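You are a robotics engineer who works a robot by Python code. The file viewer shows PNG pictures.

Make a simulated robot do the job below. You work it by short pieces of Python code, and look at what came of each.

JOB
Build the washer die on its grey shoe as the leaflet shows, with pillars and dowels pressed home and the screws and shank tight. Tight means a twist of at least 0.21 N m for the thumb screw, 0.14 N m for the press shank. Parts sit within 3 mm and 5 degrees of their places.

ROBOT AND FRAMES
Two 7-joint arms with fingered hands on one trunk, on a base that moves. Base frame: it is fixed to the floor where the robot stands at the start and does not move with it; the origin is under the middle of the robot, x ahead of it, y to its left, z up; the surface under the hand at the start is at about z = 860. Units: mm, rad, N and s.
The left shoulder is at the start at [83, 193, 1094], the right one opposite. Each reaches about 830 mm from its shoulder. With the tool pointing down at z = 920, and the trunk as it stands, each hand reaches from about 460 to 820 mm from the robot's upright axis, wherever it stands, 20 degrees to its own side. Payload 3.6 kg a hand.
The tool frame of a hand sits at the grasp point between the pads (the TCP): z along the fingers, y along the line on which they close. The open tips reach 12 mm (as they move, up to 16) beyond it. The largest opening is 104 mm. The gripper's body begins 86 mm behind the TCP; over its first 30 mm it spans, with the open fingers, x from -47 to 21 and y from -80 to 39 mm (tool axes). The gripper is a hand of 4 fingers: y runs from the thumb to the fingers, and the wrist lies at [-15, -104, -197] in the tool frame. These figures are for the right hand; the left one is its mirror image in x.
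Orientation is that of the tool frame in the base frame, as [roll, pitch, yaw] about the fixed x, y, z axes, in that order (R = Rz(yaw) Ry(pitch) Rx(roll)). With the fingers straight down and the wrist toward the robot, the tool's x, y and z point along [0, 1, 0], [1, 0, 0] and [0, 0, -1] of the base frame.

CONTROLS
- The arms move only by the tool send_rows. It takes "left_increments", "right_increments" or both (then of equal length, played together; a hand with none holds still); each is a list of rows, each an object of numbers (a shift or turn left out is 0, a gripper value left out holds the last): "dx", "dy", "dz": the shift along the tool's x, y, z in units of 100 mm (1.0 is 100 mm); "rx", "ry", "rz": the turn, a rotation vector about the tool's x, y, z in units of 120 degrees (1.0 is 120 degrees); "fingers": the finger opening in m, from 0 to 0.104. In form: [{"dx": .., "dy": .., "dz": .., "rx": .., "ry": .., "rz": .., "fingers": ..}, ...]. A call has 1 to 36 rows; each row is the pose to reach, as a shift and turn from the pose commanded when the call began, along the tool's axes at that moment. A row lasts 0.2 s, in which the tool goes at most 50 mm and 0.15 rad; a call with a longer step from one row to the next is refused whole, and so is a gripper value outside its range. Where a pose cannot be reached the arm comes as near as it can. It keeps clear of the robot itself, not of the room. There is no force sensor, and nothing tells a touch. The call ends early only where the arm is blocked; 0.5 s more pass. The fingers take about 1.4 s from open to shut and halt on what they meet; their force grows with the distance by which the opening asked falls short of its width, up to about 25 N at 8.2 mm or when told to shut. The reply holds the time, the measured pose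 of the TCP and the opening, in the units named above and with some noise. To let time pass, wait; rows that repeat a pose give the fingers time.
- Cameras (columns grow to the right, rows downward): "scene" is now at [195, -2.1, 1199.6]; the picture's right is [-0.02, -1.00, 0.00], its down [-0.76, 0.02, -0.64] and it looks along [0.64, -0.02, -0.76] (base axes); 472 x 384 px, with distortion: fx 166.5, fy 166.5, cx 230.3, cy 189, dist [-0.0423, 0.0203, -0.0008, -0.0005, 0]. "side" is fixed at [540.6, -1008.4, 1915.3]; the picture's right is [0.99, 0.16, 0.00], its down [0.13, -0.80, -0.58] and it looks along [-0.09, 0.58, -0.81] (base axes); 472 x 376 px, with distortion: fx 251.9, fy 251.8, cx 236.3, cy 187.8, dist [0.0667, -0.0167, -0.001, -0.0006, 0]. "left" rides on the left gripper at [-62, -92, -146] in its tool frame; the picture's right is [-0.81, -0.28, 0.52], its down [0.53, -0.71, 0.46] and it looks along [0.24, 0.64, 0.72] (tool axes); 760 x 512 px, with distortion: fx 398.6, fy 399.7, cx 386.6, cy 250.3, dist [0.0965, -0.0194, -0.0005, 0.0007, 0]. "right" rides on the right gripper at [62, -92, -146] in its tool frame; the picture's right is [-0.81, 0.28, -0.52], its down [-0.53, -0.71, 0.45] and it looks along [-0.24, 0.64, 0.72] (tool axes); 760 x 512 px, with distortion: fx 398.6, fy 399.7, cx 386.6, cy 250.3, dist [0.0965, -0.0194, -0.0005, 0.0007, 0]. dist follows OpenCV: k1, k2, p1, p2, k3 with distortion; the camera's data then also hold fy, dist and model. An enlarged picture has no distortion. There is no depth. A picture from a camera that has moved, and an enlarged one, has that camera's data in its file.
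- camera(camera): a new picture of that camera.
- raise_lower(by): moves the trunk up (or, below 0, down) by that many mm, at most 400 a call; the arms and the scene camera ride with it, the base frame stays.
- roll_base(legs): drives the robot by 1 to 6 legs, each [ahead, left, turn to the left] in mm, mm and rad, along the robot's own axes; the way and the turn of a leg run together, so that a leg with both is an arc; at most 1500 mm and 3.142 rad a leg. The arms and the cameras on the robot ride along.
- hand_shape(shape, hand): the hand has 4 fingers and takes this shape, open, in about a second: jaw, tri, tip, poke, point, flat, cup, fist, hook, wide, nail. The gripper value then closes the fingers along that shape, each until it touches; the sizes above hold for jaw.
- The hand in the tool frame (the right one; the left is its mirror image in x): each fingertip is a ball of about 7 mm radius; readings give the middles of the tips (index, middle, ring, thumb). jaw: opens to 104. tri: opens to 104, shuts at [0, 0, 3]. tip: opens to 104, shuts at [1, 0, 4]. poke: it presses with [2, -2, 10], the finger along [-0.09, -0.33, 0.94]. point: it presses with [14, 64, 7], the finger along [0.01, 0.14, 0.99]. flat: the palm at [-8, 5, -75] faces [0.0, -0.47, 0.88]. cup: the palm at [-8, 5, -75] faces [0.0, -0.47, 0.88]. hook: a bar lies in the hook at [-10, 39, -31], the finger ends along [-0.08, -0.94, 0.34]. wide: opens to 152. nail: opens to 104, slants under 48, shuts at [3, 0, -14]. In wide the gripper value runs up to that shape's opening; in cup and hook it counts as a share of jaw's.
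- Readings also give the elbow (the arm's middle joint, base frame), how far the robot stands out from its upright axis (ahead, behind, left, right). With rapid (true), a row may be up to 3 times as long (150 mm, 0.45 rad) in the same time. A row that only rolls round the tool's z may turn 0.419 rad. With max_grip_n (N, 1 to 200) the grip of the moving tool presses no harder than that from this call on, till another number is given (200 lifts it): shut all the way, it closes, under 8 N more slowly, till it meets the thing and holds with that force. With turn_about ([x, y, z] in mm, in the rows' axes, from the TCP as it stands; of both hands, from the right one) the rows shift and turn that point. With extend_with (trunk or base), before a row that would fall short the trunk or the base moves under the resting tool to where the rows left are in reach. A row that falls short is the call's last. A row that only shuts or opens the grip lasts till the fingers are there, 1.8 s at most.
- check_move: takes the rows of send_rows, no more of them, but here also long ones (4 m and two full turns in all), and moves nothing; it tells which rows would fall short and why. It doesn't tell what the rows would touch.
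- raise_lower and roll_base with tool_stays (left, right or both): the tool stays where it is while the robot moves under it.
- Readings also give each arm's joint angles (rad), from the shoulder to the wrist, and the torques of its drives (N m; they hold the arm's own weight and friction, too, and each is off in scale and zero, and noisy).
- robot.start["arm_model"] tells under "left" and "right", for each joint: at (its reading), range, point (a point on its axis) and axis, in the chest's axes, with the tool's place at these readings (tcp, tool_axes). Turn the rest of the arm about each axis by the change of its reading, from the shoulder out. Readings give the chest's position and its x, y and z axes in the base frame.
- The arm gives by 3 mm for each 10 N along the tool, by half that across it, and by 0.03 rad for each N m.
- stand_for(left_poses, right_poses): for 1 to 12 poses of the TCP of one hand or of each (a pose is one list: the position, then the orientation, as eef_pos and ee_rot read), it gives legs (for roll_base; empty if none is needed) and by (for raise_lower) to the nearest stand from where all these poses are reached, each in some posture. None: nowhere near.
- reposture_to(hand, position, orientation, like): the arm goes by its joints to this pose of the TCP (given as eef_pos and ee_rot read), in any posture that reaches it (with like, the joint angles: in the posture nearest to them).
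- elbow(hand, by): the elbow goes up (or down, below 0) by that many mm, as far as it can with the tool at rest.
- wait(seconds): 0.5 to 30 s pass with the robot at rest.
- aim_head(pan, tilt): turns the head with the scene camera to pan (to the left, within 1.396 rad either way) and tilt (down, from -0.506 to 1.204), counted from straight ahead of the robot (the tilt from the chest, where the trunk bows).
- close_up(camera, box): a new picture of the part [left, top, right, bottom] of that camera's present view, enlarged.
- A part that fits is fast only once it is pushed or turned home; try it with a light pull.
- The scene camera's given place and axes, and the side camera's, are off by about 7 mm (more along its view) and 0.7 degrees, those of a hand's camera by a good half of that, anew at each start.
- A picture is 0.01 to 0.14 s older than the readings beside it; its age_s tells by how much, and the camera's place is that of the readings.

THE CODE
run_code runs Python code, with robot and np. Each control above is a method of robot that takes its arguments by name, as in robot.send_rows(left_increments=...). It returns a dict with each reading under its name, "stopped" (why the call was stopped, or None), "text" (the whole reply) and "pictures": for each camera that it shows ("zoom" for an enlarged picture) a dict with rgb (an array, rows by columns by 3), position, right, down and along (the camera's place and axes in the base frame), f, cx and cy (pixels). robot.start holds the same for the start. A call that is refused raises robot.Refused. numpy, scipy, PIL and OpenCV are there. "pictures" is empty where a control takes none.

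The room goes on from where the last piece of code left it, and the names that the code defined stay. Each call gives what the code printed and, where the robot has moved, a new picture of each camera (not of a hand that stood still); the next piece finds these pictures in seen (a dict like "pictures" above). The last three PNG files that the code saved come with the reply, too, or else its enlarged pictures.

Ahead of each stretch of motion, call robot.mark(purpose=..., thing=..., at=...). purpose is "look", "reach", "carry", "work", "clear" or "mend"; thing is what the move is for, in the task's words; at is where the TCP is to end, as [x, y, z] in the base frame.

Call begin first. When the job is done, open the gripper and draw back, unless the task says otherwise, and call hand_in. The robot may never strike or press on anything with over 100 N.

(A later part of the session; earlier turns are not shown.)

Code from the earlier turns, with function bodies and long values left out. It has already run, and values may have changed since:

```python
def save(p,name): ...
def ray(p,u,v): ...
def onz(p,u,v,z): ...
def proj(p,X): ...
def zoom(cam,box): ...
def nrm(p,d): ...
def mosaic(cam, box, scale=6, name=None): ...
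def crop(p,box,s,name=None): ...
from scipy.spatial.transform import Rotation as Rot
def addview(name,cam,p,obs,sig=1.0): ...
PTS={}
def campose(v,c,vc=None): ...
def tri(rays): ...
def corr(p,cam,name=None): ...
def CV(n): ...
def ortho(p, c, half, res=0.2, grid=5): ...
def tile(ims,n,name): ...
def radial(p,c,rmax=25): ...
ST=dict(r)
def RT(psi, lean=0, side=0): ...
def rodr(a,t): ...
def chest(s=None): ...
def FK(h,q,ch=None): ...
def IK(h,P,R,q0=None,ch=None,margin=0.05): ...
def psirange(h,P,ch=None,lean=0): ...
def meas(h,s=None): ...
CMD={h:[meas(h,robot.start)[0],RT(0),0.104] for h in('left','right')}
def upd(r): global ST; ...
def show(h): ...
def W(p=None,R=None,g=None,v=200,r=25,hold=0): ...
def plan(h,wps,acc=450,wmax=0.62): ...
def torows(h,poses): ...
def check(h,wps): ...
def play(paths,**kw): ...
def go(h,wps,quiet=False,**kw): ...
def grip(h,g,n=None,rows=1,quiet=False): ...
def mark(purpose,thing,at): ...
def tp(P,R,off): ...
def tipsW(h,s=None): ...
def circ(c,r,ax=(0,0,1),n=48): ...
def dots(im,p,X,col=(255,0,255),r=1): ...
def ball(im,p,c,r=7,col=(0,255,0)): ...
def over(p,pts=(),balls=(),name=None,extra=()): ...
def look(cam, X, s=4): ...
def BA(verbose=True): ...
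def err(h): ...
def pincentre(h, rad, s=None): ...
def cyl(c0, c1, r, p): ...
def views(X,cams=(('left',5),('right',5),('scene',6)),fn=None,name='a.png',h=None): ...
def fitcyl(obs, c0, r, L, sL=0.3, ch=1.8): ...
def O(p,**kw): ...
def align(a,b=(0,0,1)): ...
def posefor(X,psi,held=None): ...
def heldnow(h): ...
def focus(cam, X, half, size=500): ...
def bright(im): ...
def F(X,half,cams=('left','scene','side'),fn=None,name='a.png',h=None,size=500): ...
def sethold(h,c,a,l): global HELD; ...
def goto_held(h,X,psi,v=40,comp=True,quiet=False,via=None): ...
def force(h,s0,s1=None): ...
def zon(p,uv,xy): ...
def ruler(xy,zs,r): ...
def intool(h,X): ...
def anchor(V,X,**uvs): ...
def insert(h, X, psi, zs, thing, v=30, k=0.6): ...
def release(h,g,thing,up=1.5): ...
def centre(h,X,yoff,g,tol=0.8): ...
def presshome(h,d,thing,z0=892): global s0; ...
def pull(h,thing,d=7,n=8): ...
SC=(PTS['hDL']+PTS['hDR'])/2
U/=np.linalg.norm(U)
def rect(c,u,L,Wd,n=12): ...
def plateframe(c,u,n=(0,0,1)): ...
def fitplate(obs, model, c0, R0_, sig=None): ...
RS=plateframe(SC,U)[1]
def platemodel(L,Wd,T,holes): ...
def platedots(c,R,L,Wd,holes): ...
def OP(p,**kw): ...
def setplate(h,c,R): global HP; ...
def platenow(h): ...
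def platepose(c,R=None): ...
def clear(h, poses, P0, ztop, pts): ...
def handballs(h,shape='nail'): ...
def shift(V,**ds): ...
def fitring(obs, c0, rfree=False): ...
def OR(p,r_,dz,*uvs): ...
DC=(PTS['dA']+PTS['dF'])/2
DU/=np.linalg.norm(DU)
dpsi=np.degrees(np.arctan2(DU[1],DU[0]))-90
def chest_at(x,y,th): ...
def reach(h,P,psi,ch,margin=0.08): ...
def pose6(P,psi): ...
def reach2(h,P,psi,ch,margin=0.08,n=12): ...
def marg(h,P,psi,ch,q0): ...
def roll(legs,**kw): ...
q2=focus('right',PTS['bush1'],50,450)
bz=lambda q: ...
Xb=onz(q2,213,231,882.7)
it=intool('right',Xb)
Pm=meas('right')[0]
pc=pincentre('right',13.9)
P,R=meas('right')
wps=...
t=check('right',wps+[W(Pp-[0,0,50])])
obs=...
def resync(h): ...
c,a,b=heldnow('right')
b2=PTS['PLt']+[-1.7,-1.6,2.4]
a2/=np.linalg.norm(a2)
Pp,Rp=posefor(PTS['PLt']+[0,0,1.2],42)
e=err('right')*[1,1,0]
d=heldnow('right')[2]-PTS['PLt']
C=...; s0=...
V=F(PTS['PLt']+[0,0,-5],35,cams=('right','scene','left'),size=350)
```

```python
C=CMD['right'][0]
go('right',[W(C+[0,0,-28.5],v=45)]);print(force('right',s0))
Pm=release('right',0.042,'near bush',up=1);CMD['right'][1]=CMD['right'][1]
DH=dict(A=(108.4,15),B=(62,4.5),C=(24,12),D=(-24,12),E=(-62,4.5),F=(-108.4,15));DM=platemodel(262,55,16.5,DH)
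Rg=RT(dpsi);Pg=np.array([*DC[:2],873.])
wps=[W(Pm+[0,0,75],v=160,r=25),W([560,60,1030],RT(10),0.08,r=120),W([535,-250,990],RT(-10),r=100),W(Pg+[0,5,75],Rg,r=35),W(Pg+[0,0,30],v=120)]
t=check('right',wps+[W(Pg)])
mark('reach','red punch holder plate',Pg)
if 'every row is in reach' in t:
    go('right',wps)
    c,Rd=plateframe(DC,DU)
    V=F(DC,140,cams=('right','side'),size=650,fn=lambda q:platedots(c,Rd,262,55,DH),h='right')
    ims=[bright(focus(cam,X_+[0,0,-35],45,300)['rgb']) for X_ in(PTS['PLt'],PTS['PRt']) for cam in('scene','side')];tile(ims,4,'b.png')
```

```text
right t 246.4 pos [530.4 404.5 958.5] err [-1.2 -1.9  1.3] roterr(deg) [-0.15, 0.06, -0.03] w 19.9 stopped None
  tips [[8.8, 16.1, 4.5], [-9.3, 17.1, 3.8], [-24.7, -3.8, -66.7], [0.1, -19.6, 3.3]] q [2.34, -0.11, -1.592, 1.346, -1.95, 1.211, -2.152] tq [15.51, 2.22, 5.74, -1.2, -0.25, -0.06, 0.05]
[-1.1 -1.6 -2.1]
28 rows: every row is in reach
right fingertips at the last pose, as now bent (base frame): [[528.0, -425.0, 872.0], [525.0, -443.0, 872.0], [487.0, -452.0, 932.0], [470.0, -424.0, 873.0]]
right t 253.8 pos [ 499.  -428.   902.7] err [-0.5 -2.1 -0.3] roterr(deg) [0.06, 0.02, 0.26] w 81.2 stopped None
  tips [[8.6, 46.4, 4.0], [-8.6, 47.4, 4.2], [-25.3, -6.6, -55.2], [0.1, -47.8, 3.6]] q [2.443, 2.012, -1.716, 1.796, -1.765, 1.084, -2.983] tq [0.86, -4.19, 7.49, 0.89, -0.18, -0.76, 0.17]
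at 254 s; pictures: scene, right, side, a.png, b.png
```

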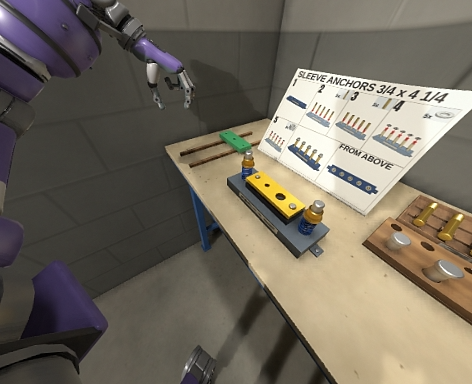

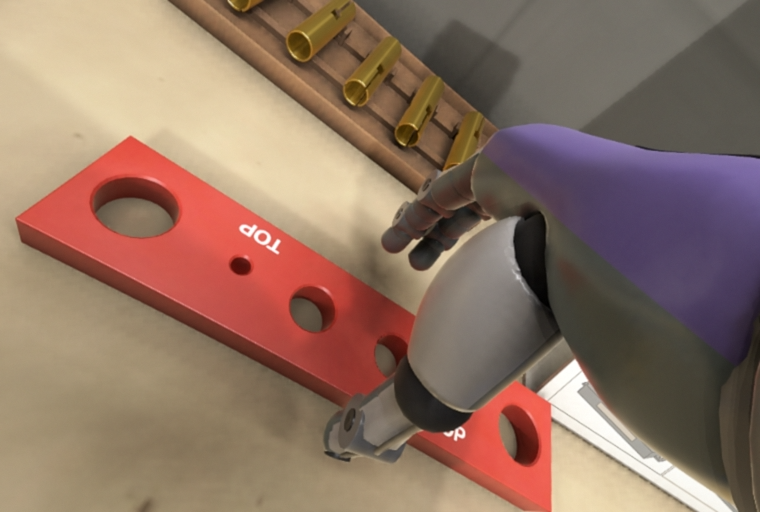

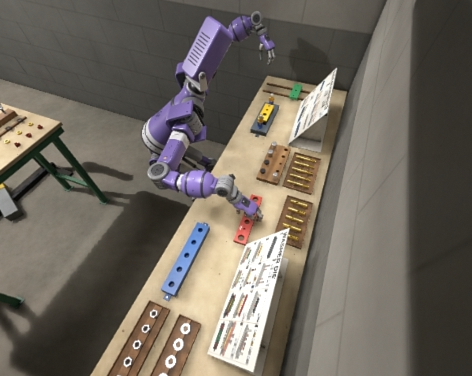

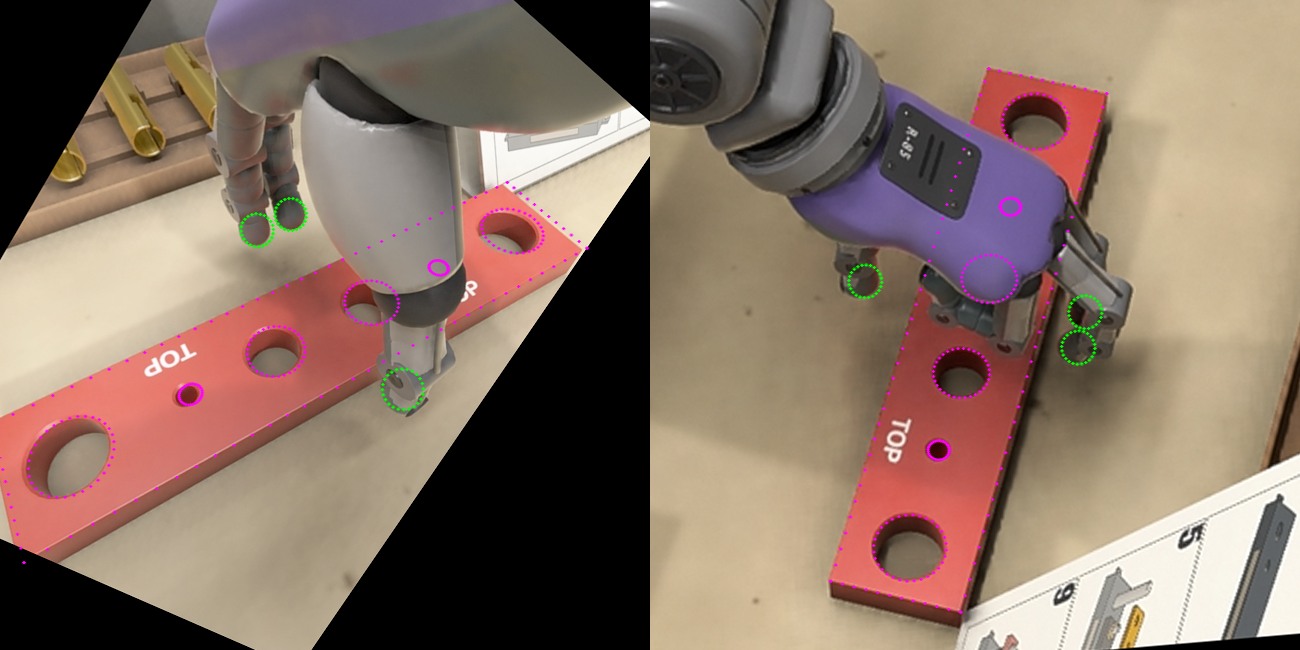

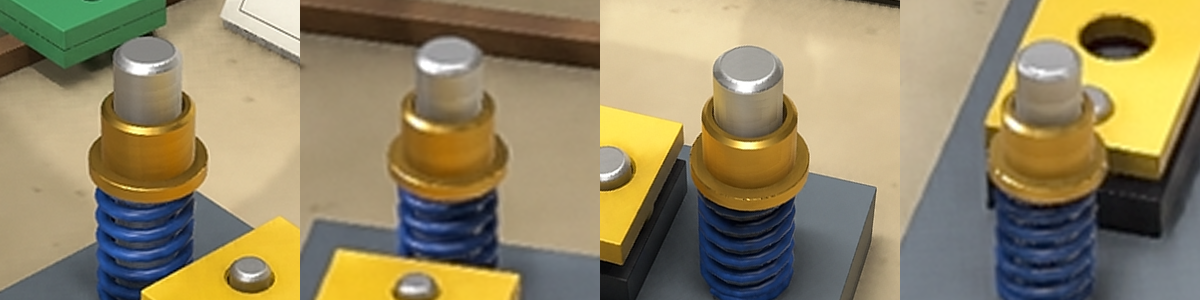

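```python
DC2=DC+0.8*DU;it=intool('right',DC2);C=CMD['right'][0];R=CMD['right'][1];Pm=meas('right')[0]
go('right',[W(C+R@[it[0],it[1],0]*[1,1,0]+[0,0,873-Pm[2]],g=0.072,v=60)]);print(intool('right',DC2))
if abs(intool('right',DC2)[0])>1.3:
    go('right',[W(CMD['right'][0]+R@[intool('right',DC2)[0]*0.8,0,0],g=0.064,v=15)],quiet=True);print(intool('right',DC2))
grip('right',0.0,n=25)
s0=dict(ST);C=CMD['right'][0];z0=meas('right')[0][2]
mark('carry','red punch holder plate',[*SC[:2],955])
go('right',[W(C+[0,0,28],v=50)]);print(force('right',s0))
c=DC2+[0,0,meas('right')[0][2]-z0]
V=F(c,140,cams=('right','side'),size=650,fn=lambda q:platedots(c,Rd,262,55,DH))
```

```text
right t 254.8 pos [ 498.5 -424.9  876. ] err [-1.6 -1.8  2.7] roterr(deg) [-0.06, -0.02, 0.26] w 72.7 stopped None
  tips [[8.4, 43.4, 3.5], [-9.7, 41.5, 3.9], [-25.3, -6.6, -55.2], [0.1, -42.6, 3.4]] q [2.452, 2.023, -1.806, 1.806, -1.798, 1.005, -2.964] tq [1.08, -4.22, 7.42, 0.71, -0.05, -0.65, 0.11]
[-0.   1.2 -2.1]
right t 256.5 pos [ 498.6 -425.3  875.8] err [-1.5 -2.2  2.5] roterr(deg) [-0.05, 0.04, 0.26] w 51.2 stopped None
  tips [[9.9, 34.0, 4.2], [-9.2, 34.2, 2.9], [-24.3, -6.9, -57.0], [0.2, -32.0, 3.0]] q [2.452, 2.021, -1.806, 1.805, -1.798, 1.005, -2.964] tq [1.55, -4.62, 8.0, 0.68, -0.04, -0.77, 0.08]
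right t 257.6 pos [ 500.3 -425.2  902.3] err [ 0.2 -2.1  1. ] roterr(deg) [0.06, 0.02, 0.26] w 41.0 stopped None
  tips [[9.4, 31.1, 3.9], [-8.5, 30.5, 4.2], [-24.8, -5.0, -65.3], [0.1, -29.1, 2.7]] q [2.438, 2.012, -1.716, 1.808, -1.77, 1.082, -2.969] tq [2.8, -5.37, 9.71, 0.8, -0.09, -1.36, 0.2]
[ 1.1 -0.2  3.7]
at 258 s; pictures: scene, right, side, a.png
```

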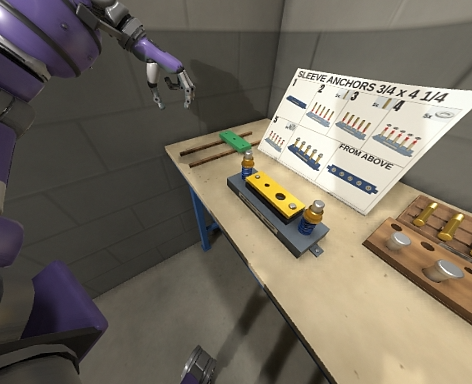

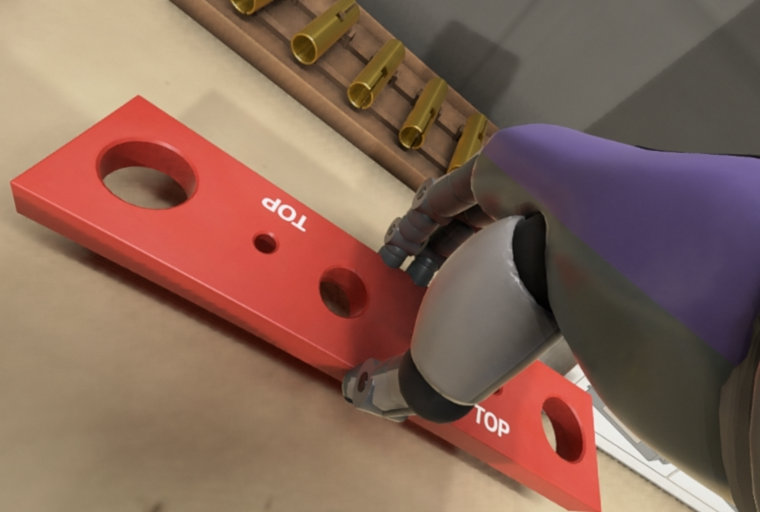

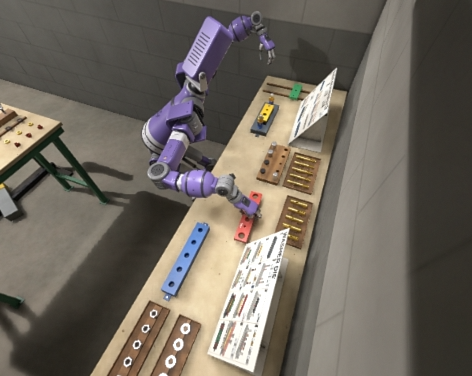

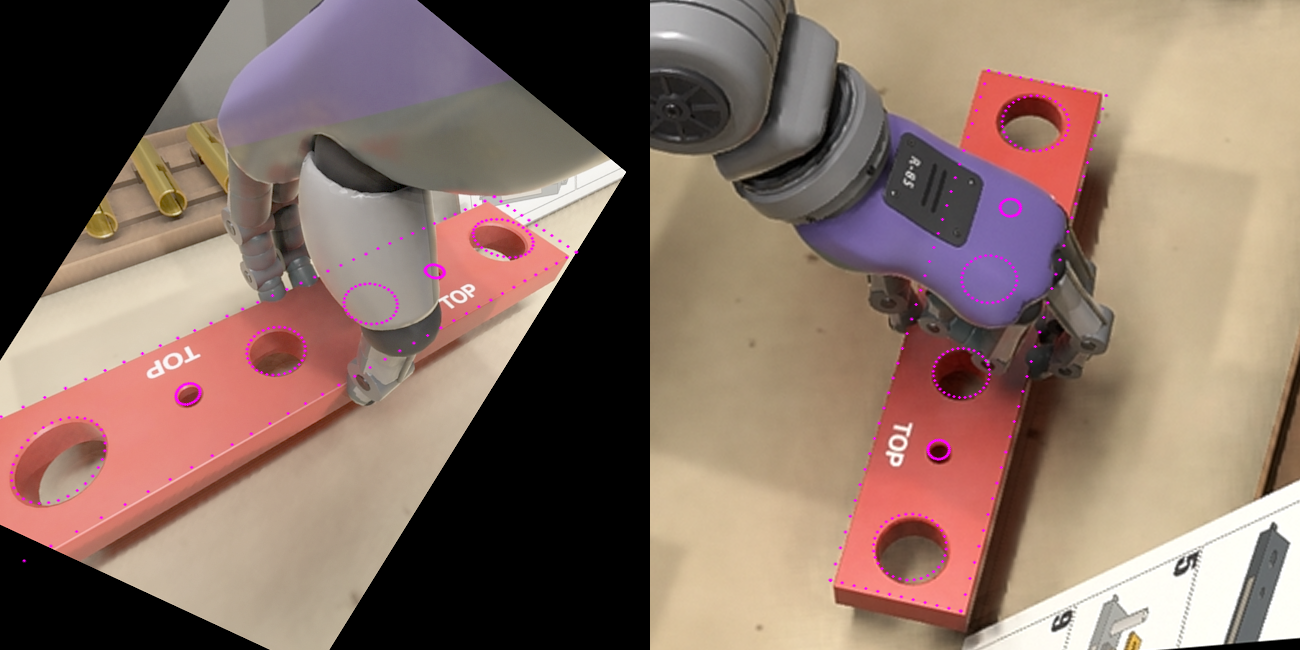

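```python
shift(V,right=(-2,0))
c1,Rk=fitplate(OP(V['right'],A=(56,463),B=(187,395),C=(276,353),F=(500,242),FR=(568,259),BR=(487,202))+OP(V['side'],A=(381,121),F=(262,551),E=(289,452),D=(311,375),FR=(185,586),BR=(316,616),FL=(331,70),BL=(452,93)),DM,c,Rd)
T=tipsW('right');print([(Rk.T@(t-c1)).round(1) for t in T[[0,1,3]]])
V2=F(meas('right')[0],45,cams=('right','side'),size=450,h='right')
```

```text
centre [ 499.1 -425.2  902.8] rot vs shoe (about u, toward robot, z) deg [-0.74, -1.28, 2.61] res [0.7 0.6 0.3 1.7 0.8 0.2 0.3 0.2 0.4 0.2 0.7 1.1 0.9 0.7]
[array([  9.2, -32.3,  -5. ]), array([ -8.7, -31.6,  -4.9]), array([ 0.5, 27.9, -2.8])]
at 258 s; pictures: a.png
```

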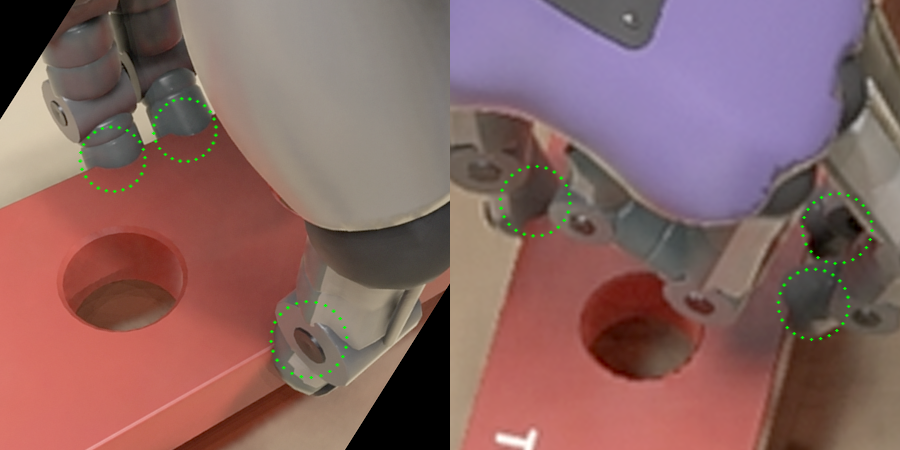

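```python
C=CMD['right'][0]
mark('mend','red punch holder plate',C-[0,0,33])
go('right',[W(C+[0,0,-25.5],v=45)],quiet=True);print(meas('right')[0],ST['right_gripper_width'])
C=CMD['right'][0];R=CMD['right'][1]
play({'right':[(C,R,0.06),(C,R,0.068),(C-[0,0,3.5],R,0.068),(C-[0,0,7],R,0.068)]});show('right')
V=F(DC2,140,cams=('right','side'),size=600,fn=lambda q:platedots(DC2,Rd,262,55,DH),h='right')
```

```text
[ 499.1 -424.6  877.8] 40.8
right t 260.4 pos [ 499.2 -425.   872.4] err [-0.9 -1.9  3.6] roterr(deg) [-0.12, -0.01, 0.31] w 69.1 stopped None
  tips [[8.5, 41.4, 3.9], [-8.7, 41.5, 3.9], [-25.2, -7.8, -55.8], [-0.6, -42.0, 2.5]] q [2.445, 2.023, -1.813, 1.805, -1.799, 0.99, -2.964] tq [0.84, -3.87, 6.71, 1.14, -0.02, -0.59, 0.15]
at 260 s; pictures: scene, right, side, a.png
```

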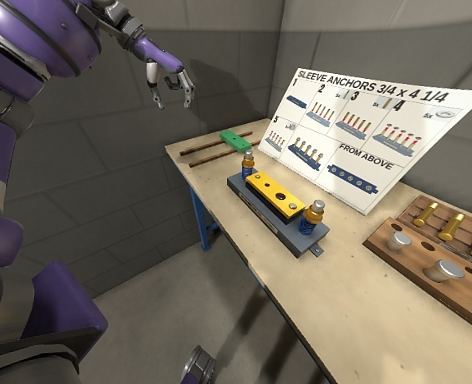

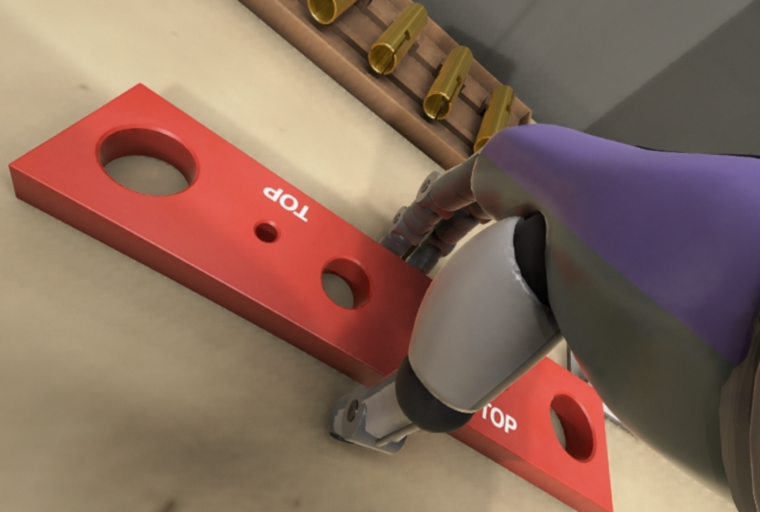

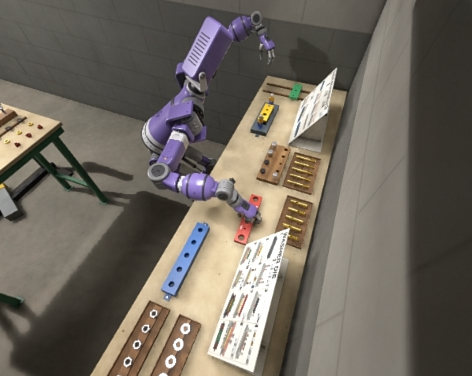

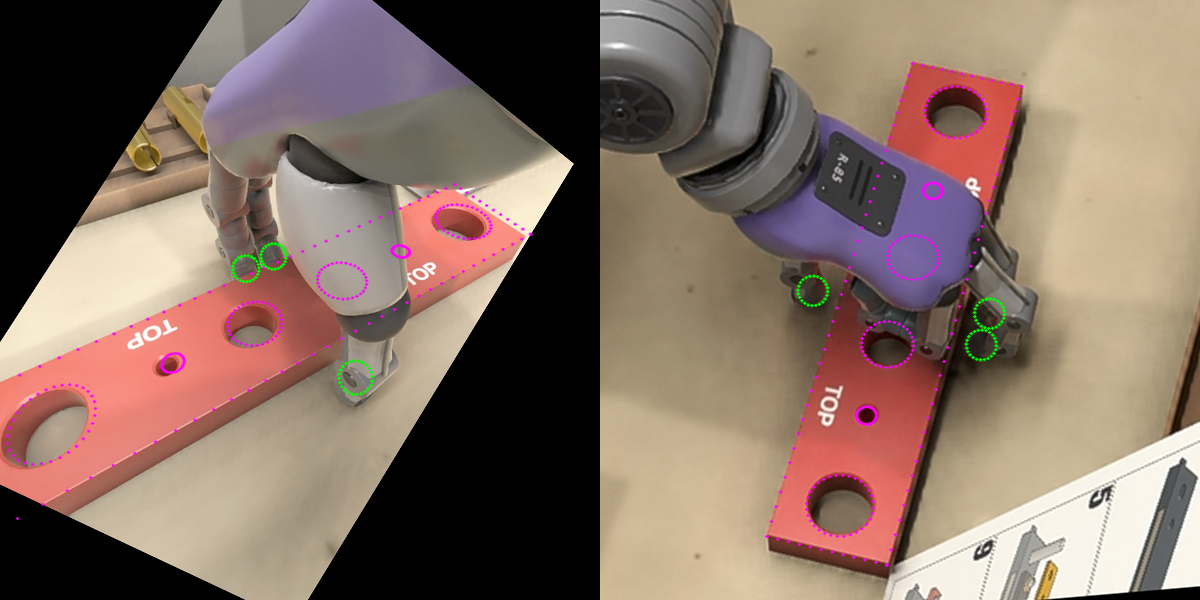

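```python
C=CMD['right'][0]
go('right',[W(C+[0,0,-2.5],g=0.063,v=15)],quiet=True);print(meas('right')[0])
grip('right',0.0,n=23)
s0=dict(ST);C=CMD['right'][0];z0=meas('right')[0][2]
mark('carry','red punch holder plate',[*SC[:2],955])
go('right',[W(C+[0,0,32],v=50)]);print(force('right',s0))
c=DC2+[0,0,meas('right')[0][2]-z0]
V=F(c,140,cams=('right','side'),size=600,fn=lambda q:platedots(c,Rd,262,55,DH))
```

```text
[ 499.6 -425.2  871.9]
right t 262.1 pos [ 498.5 -425.   872.2] err [-1.6 -1.9  5.9] roterr(deg) [-0.03, -0.15, 0.31] w 43.3 stopped None
  tips [[9.6, 31.9, 3.8], [-8.9, 31.1, 4.0], [-25.1, -4.7, -65.1], [-0.7, -27.9, 2.4]] q [2.443, 2.021, -1.815, 1.801, -1.798, 0.984, -2.962] tq [-0.8, -3.63, 4.98, 0.23, 0.0, 0.14, 0.02]
right t 263.3 pos [ 500.  -425.2  900.7] err [-0.1 -2.1  2.4] roterr(deg) [0.02, 0.09, 0.31] w 40.5 stopped None
  tips [[8.2, 29.9, 4.1], [-7.8, 30.1, 3.6], [-25.3, -4.2, -64.5], [-0.7, -27.9, 2.4]] q [2.456, 2.012, -1.73, 1.805, -1.775, 1.084, -2.972] tq [2.98, -4.6, 10.4, 1.08, -0.15, -1.21, 0.19]
[-1.9  0.3 14.2]
at 263 s; pictures: scene, right, side, a.png
```

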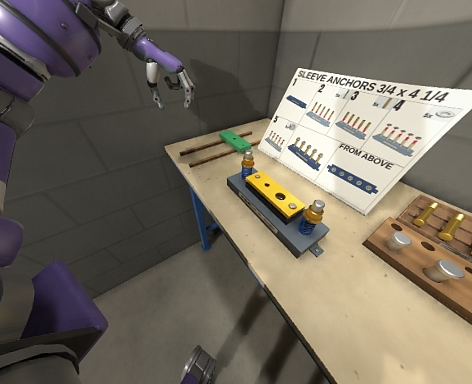

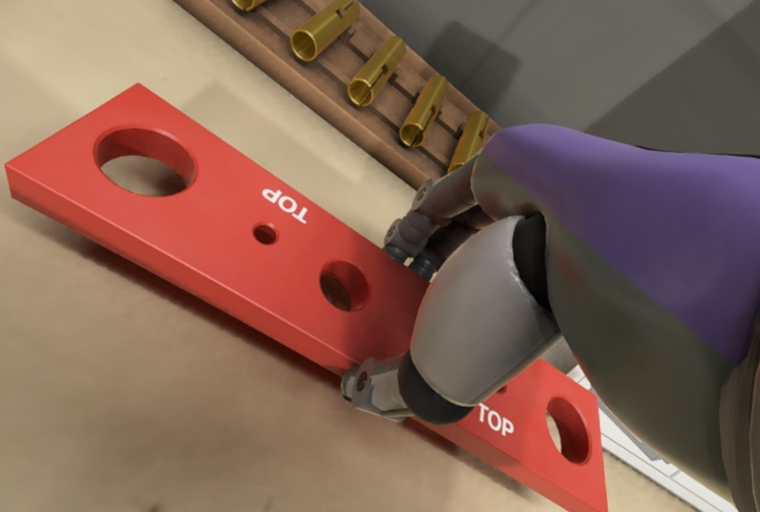

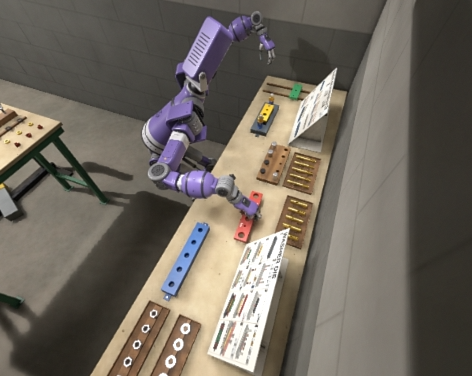

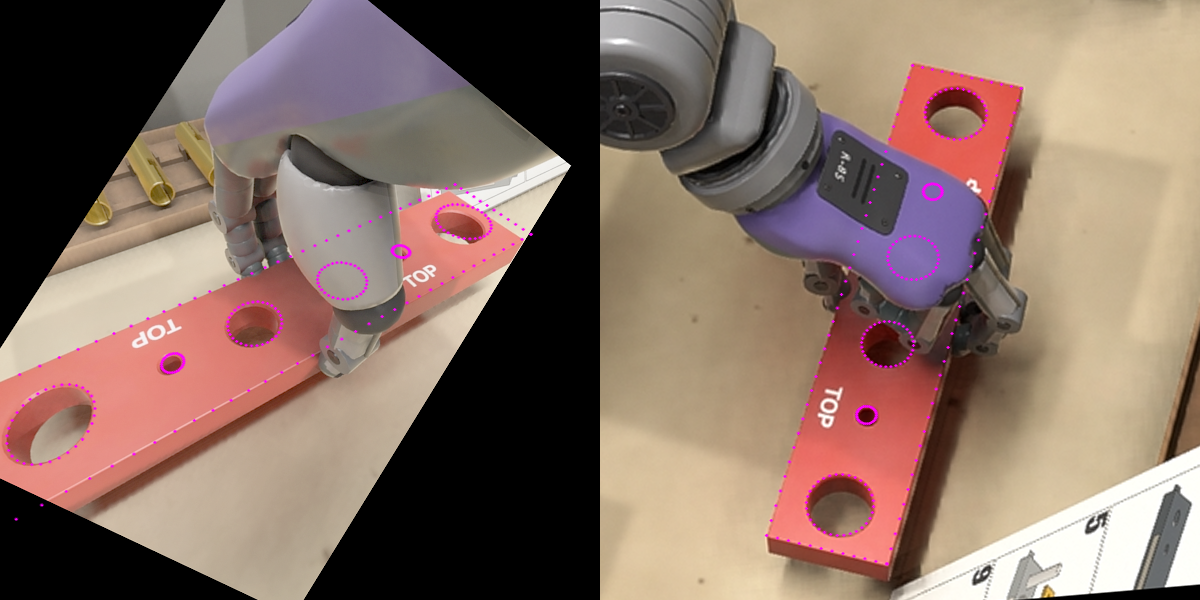

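```python
shift(V,right=(-2,0))
c1,Rk=fitplate(OP(V['right'],A=(50,426),B=(172,364),C=(253,326),F=(459,226),FR=(525,241),BR=(446,192))+OP(V['side'],A=(354,112),F=(241,507),E=(267,417),D=(287,345),FR=(168,538),BR=(292,566),FL=(311,64),BL=(423,87)),DM,c,Rd)
setplate('right',c1,Rk)
Pp,Rp=platepose([*SC[:2],981+4+16.5]);C=CMD['right'][0]
wps=[W(C+[8,25,55],r=30),W([545,-220,1000],RT(-8),r=80),W([560,20,1028],RT(-6),r=80),W(Pp+[0,0,26],Rp,r=22),W(Pp,v=60)]
t=check('right',wps+[W(Pp-[0,0,45])]);ps=plan('right',wps[:-1])
pb=[(x,y,5,6) for x in np.linspace(-128,128,16) for y in(-24,0,24)]
print(clear('right',ps,PTS['hPR'],981,pb),clear('right',ps,PTS['shank'],921,pb))
if 'every row is in reach' in t:
    go('right',wps)
    c,Rk=platenow('right')
    V=F(c-[0,0,15],140,cams=('right','scene','left'),size=620,fn=lambda q:platedots(c,Rk,262,55,DH)+[[PTS['PLt'],PTS['PRt'],PTS['sFL'],PTS['sFR'],PTS['sBL']]])
```

```text
centre [ 499.7 -424.5  904. ] rot vs shoe (about u, toward robot, z) deg [1.04, -0.98, 2.1] res [0.8 1.  0.6 1.2 1.2 1.3 0.5 0.2 0.1 0.4 0.2 1.7 0.2 1.6]
26 rows: every row is in reach
right fingertips at the last pose, as now bent (base frame): [[539.0, 297.0, 950.0], [535.0, 281.0, 950.0], [498.0, 273.0, 1019.0], [480.0, 301.0, 950.0]]
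(33.3, 18, 12) (51.4, 4, 47)
right t 268.4 pos [508.1 296.4 998.9] err [-0.6 -1.4  0.7] roterr(deg) [-0.06, -0.13, 0.27] w 40.1 stopped None
  tips [[8.2, 29.9, 4.1], [-7.8, 30.1, 3.6], [-25.3, -4.2, -64.5], [1.5, -28.8, 3.3]] q [2.513, -0.054, -1.621, 1.573, -1.812, 1.785, -1.201] tq [18.23, 3.63, 7.94, -2.81, -1.3, 0.37, 0.16]
at 268 s; pictures: scene, right, side, a.png
```

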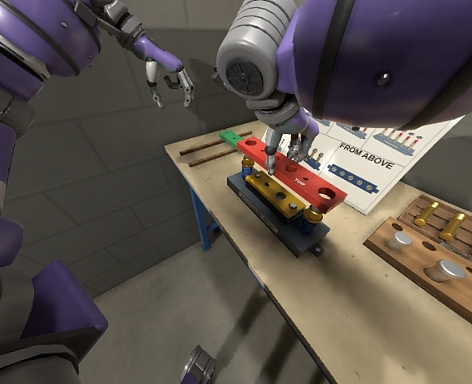

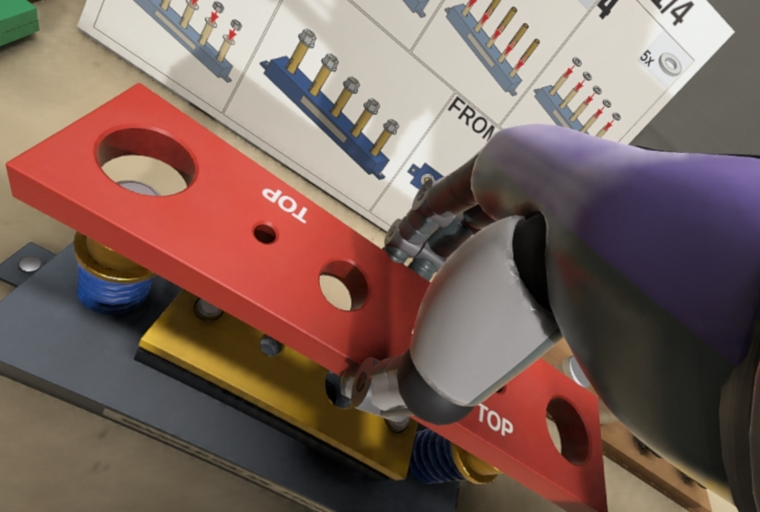

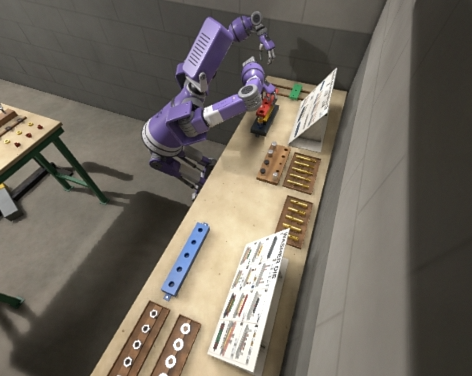

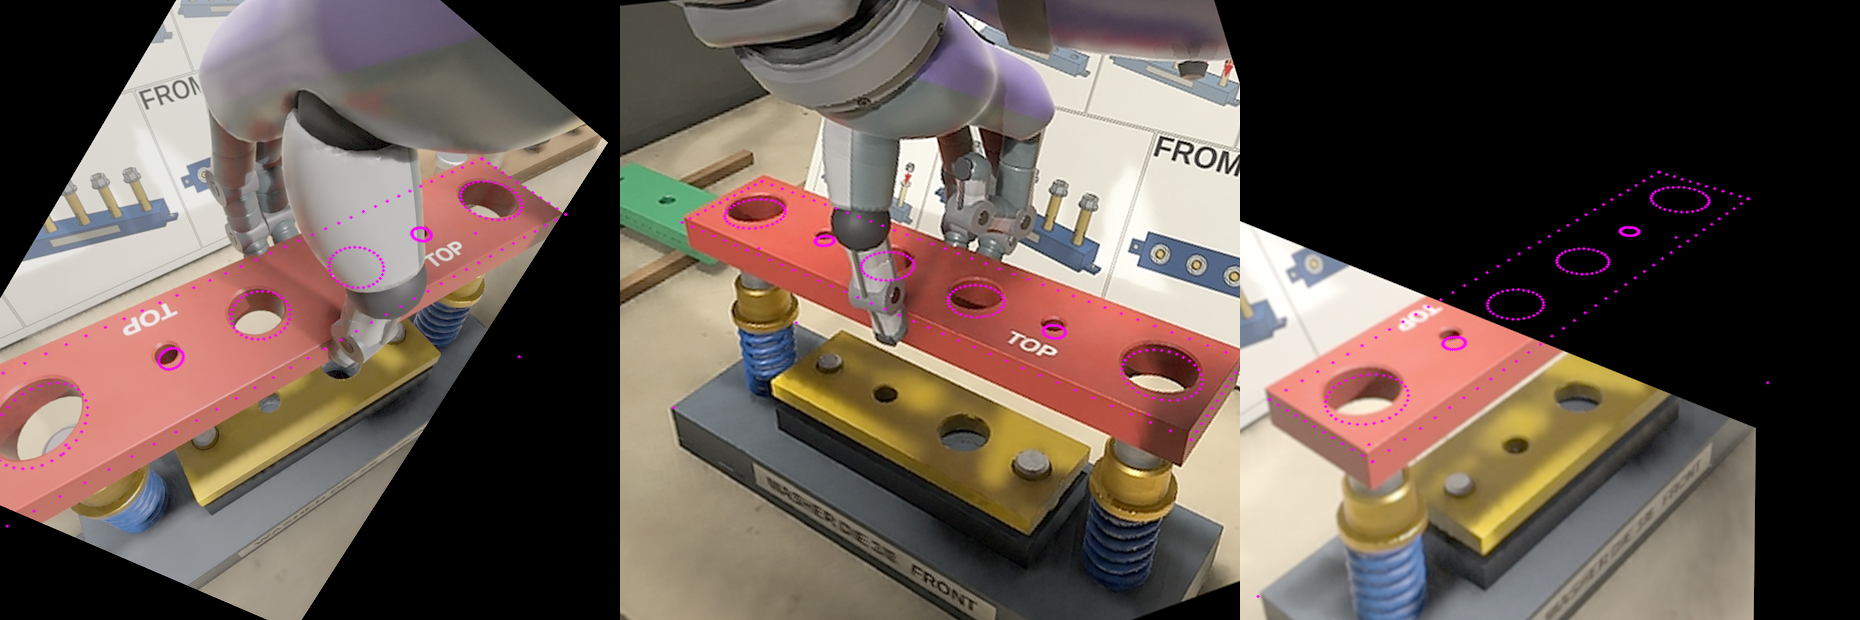

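```python
shift(V,right=(-2,0))
c1,Rk=fitplate(OP(V['right'],B=(167,355),C=(258,312),F=(491,199),FR=(562,212))+OP(V['scene'],A=(136,209),B=(205,236),D=(357,295),E=(434,325),F=(541,368),FL=(65,217),BL=(143,175),FR=(569,431),FRb=(561,467))+OP(V['left'],A=(124,392),B=(210,334),BL=(26,389),FL=(127,454),FLb=(132,487)),DM,c,Rk)
setplate('right',c1,Rk);print(c1+Rk@[108.4,0,-16.5]-PTS['PLt'],c1+Rk@[-108.4,0,-16.5]-PTS['PRt'])
SCp=(PTS['hPL']+PTS['hPR'])/2
P1_,Rp=platepose([*SCp[:2],1000]);P2_,_=platepose([*SCp[:2],981]);e=0.8*err('right')*[1,1,0];s0=dict(ST)
go('right',[W(P1_-e,Rp,v=20,r=1),W(P2_-e,v=35)]);print(force('right',s0))
c,Rk=platenow('right');print(c)
ims=[];VV2={}
for cam,X_ in(('right',PTS['PLt']),('left',PTS['PLt']),('scene',PTS['PLt']),('right',PTS['PRt']),('scene',PTS['PRt']),('side',PTS['PRt'])):
    q=focus(cam,X_-[0,0,8],36,380);VV2[cam,int(X_[1])]=q;q2=dict(q,rgb=bright(q['rgb']));ims.append(over(q2,extra=platedots(c,Rk,262,55,DH)[1:]+[circ(X_,8.3,n=16)]))
tile(ims,3,'a.png')
```

```text
centre [ 508.5  297.2 1004.5] rot vs shoe (about u, toward robot, z) deg [-0.4, -0.07, -0.12] res [1.  1.4 1.6 1.3 0.9 0.5 0.4 0.6 0.5 1.  0.1 1.5 0.7 0.5 1.2 0.9 0.2 1.3]
[ 0.8 -1.5  7.2] [ 0.2 -1.8  6.9]
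right t 269.7 pos [508.  296.4 974.9] err [-0.2 -2.8 -0.5] roterr(deg) [-0.41, -0.09, -0.01] w 40.1 stopped None
  tips [[8.2, 29.9, 4.1], [-7.8, 30.1, 3.6], [-25.3, -4.2, -64.5], [1.5, -28.8, 3.3]] q [2.477, -0.063, -1.653, 1.587, -1.833, 1.766, -1.175] tq [19.03, 2.9, 7.88, -2.35, -1.25, 0.45, 0.21]
[-1.7 -0.4  1.3]
[508.4 297.2 980.5]
at 270 s; pictures: scene, right, side, a.png
```

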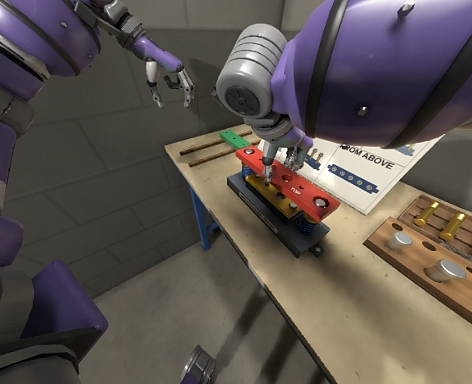

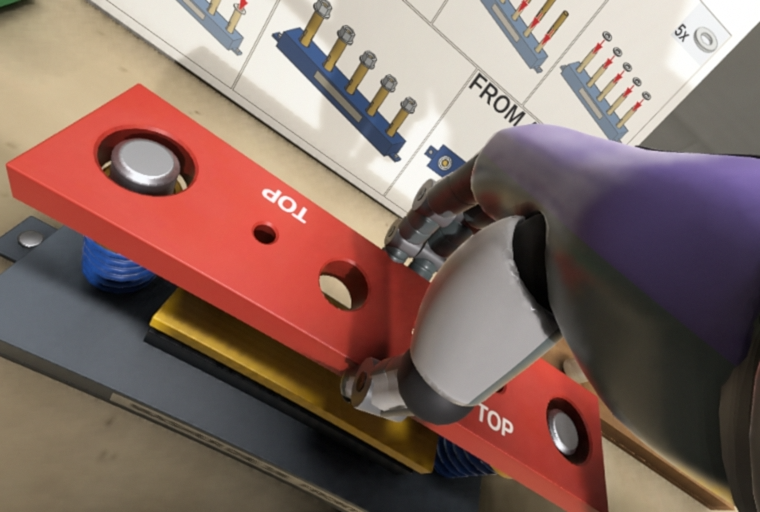

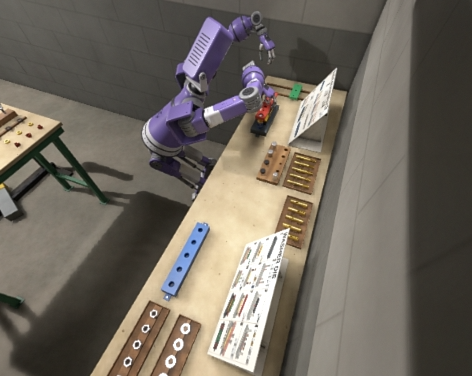

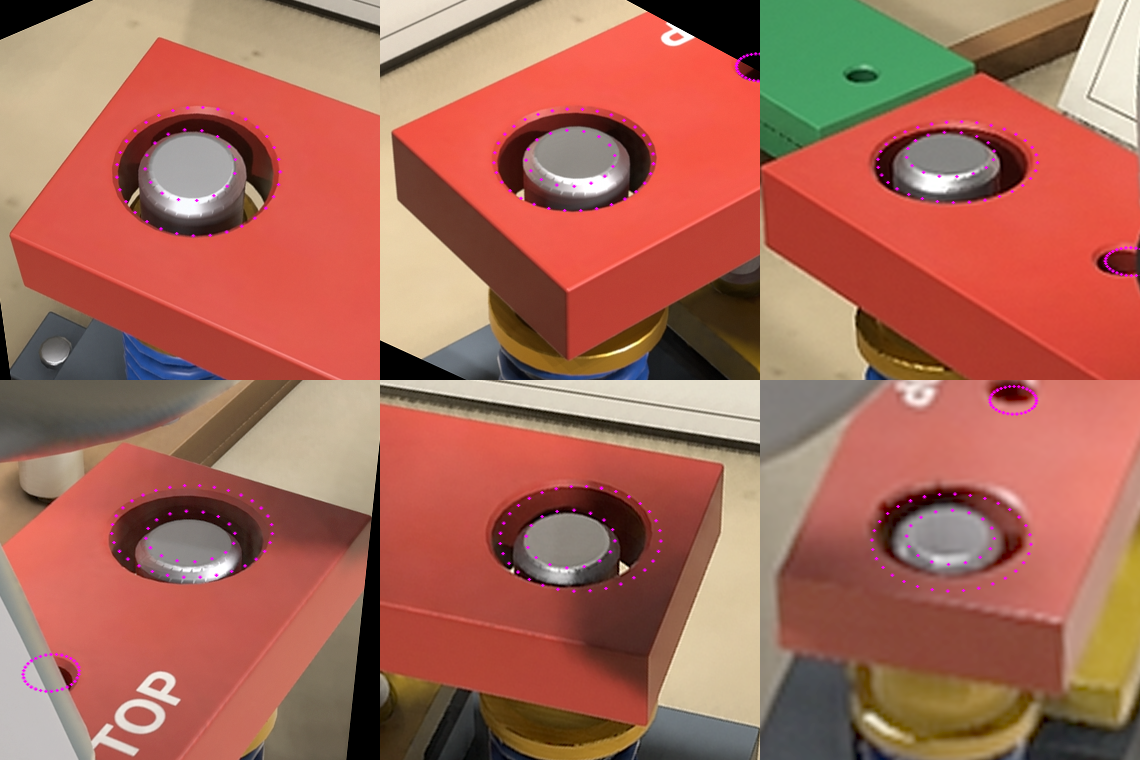

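```python
C=CMD['right'][0]+0.7*U;R=Rot.from_rotvec(np.radians(0.4)*-RS[:,1]).as_matrix()@CMD['right'][1]
print('right end dz',(Rot.from_rotvec(np.radians(0.4)*-RS[:,1]).as_matrix()@(-108*U))[2])
s0=dict(ST)
go('right',[W(C+[0,0,-1],R,v=12,r=1),W(C+[0,0,-11],v=20)]);f=force('right',s0);print(f,platenow('right')[0])
if f[2]>-5:
    go('right',[W(C+[0,0,-22],v=25)]);print(force('right',s0),platenow('right')[0])
c=np.array([*SCp[:2],960]);ims=[]
for cam,X_ in(('left',PTS['PLt']),('scene',PTS['PLt']),('scene',PTS['PRt']),('side',PTS['PRt'])):
    q=focus(cam,X_-[0,0,28],42,380);q2=dict(q,rgb=bright(q['rgb']));ims.append(over(q2,extra=platedots(c,RS,262,55,DH)))
tile(ims,4,'a.png')
```

```text
right end dz -0.7539761121798478
right t 271.0 pos [507.7 299.  963.2] err [-0.6 -0.9 -1.2] roterr(deg) [0.08, 0.04, 0.04] w 39.9 stopped None
  tips [[8.2, 29.9, 4.1], [-10.3, 30.3, 3.7], [-25.3, -4.2, -64.5], [0.2, -28.9, 3.0]] q [2.457, -0.059, -1.665, 1.6, -1.852, 1.747, -1.152] tq [18.4, 2.8, 7.68, -2.42, -1.31, 0.37, 0.2]
[ 0.6  0.7 -1.5] [508.1 299.7 968.8]
right t 271.8 pos [507.8 297.6 956.9] err [-0.5 -2.3  3.5] roterr(deg) [-0.08, -0.16, -0.01] w 40.0 stopped None
  tips [[8.2, 29.9, 4.1], [-10.3, 30.3, 3.7], [-25.3, -4.2, -64.5], [0.2, -28.9, 3.0]] q [2.445, -0.059, -1.677, 1.609, -1.866, 1.74, -1.141] tq [14.18, 2.29, 5.53, -1.98, -0.49, 0.14, 0.14]
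[  1.5   1.2 -11.1] [508.2 298.4 962.5]
at 272 s; pictures: scene, right, side, a.png
```

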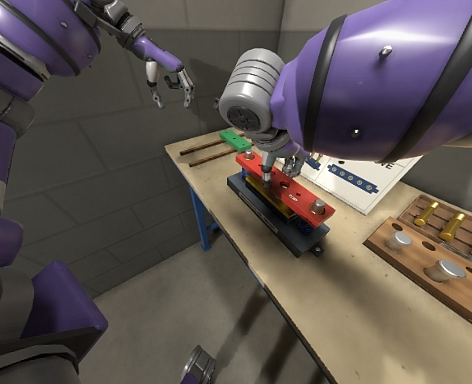

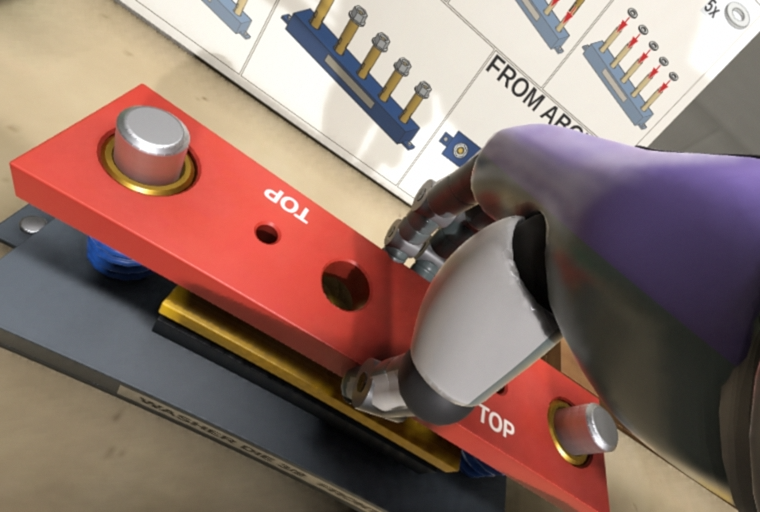

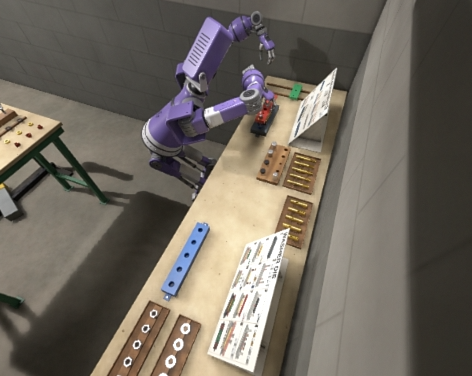

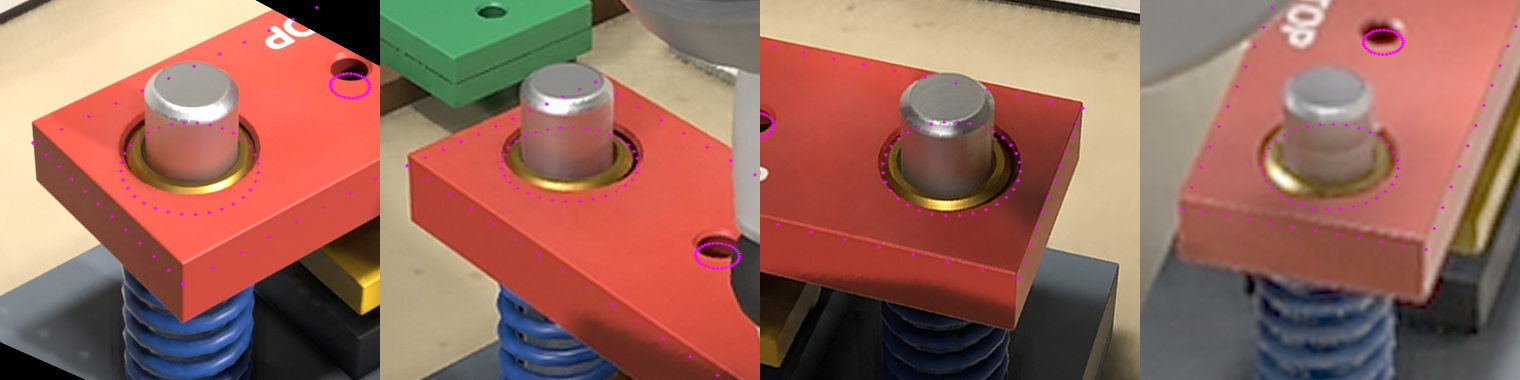

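```python
C=CMD['right'][0];mark('work','red punch holder plate',C-[0,0,3])
go('right',[W(C+[0,0.5,-3.5],v=15)]);print(force('right',s0),platenow('right')[0])
Vr={}
ims=[]
for cam,X_ in(('left',PTS['PLt']),('right',PTS['PLt']),('scene',PTS['PRt']),('right',PTS['PRt'])):
    q=focus(cam,X_-[0,0,20],36,450);Vr[cam,int(X_[1])]=q;ims.append(bright(q['rgb']))
tile(ims,4,'a.png')
```

```text
right t 272.1 pos [507.8 297.8 956.5] err [-0.5 -2.6  6.6] roterr(deg) [-0.09, -0.22, -0.01] w 40.0 stopped None
  tips [[8.2, 29.9, 4.1], [-10.3, 30.3, 3.7], [-25.3, -4.2, -64.5], [0.2, -28.9, 3.0]] q [2.443, -0.059, -1.679, 1.607, -1.868, 1.74, -1.138] tq [11.24, 0.91, 4.16, -1.4, 0.08, -0.25, 0.18]
[  1.2   2.9 -18.1] [508.2 298.6 962.1]
at 272 s; pictures: scene, side, a.png
```

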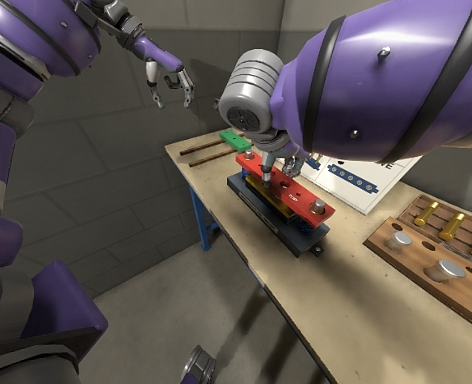

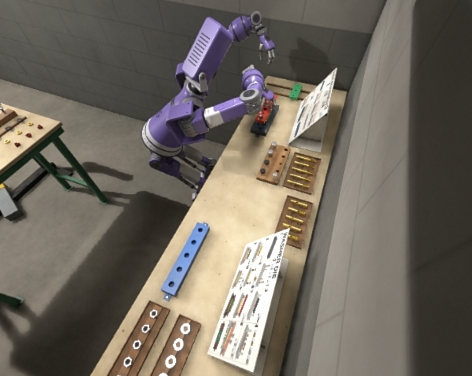

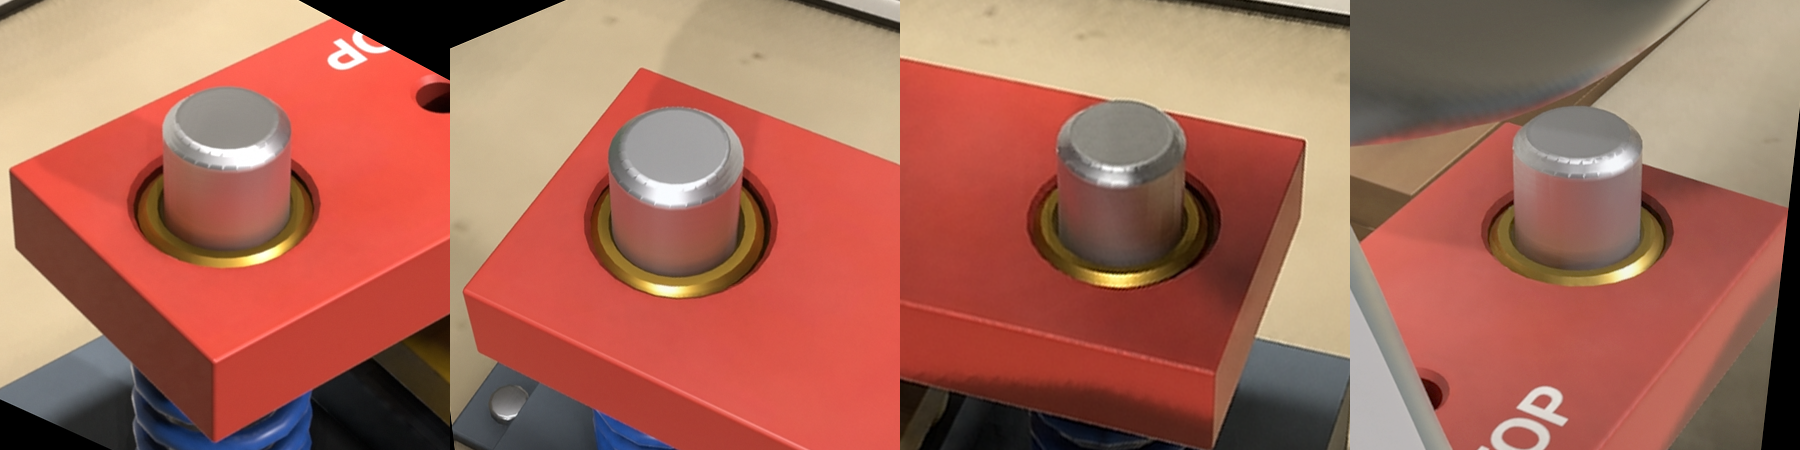

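```python
Pm=release('right',0.07,'red punch holder plate',up=1.5)
Rg=RT(5);Pg=tp([*PTS['pu1'][:2],918],Rg,[0,-0.8,0])
e=np.array([-0.4,-1.8,0])
wps=[W(Pm+[0,0,55],v=160,r=30),W([560,110,1015],Rg,0.05,r=50),W(Pg-e+[0,0,50],g=0.046,r=25),W(Pg-e,v=80)]
t=check('right',wps);print(clear('right',plan('right',wps),PTS['hPR'],981,handballs('right','tri')))
Vp=[focus(cam,PTS[k]-[0,0,20],35,350) for k in('pu1','pu2') for cam in('scene','side')]
tile([over(q,extra=[circ(PTS[k]-[0,0,1],14,n=24),circ(PTS[k]-[0,0,7],14,n=24),circ(PTS[k]-[0,0,37.5],11,n=24)]) for q,k in zip(Vp,['pu1','pu1','pu2','pu2'])],4,'b.png')
mark('reach','stepped piercing punch',Pg)
if 'every row is in reach' in t: go('right',wps)
print(intool('right',PTS['pu1']))
V=F(PTS['pu1']-[0,0,10],40,cams=('right','scene','side'),size=400,fn=lambda q:[circ(PTS['pu1']-[0,0,1],14,n=24)],h='right')
```

```text
13 rows: every row is in reach
right fingertips at the last pose, as now bent (base frame): [[619.0, 54.0, 915.0], [621.0, 36.0, 915.0], [573.0, 16.0, 975.0], [535.0, 37.0, 916.0]]
(27.2, 4, 13)
right t 276.6 pos [577.6  41.7 918.6] err [-1.1 -2.2  0.6] roterr(deg) [-0.23, -0.05, -0.0] w 47.6 stopped None
  tips [[7.9, 29.9, 3.4], [-8.8, 30.2, 3.1], [-24.9, -6.6, -55.0], [0.0, -31.4, 3.3]] q [2.344, 0.908, -1.709, 2.171, -2.103, 1.393, -1.723] tq [13.54, -0.31, 7.02, -1.04, -0.72, -0.18, 0.13]
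[ 0.4  1.5 -0.6]
at 277 s; pictures: scene, right, side, b.png, a.png
```

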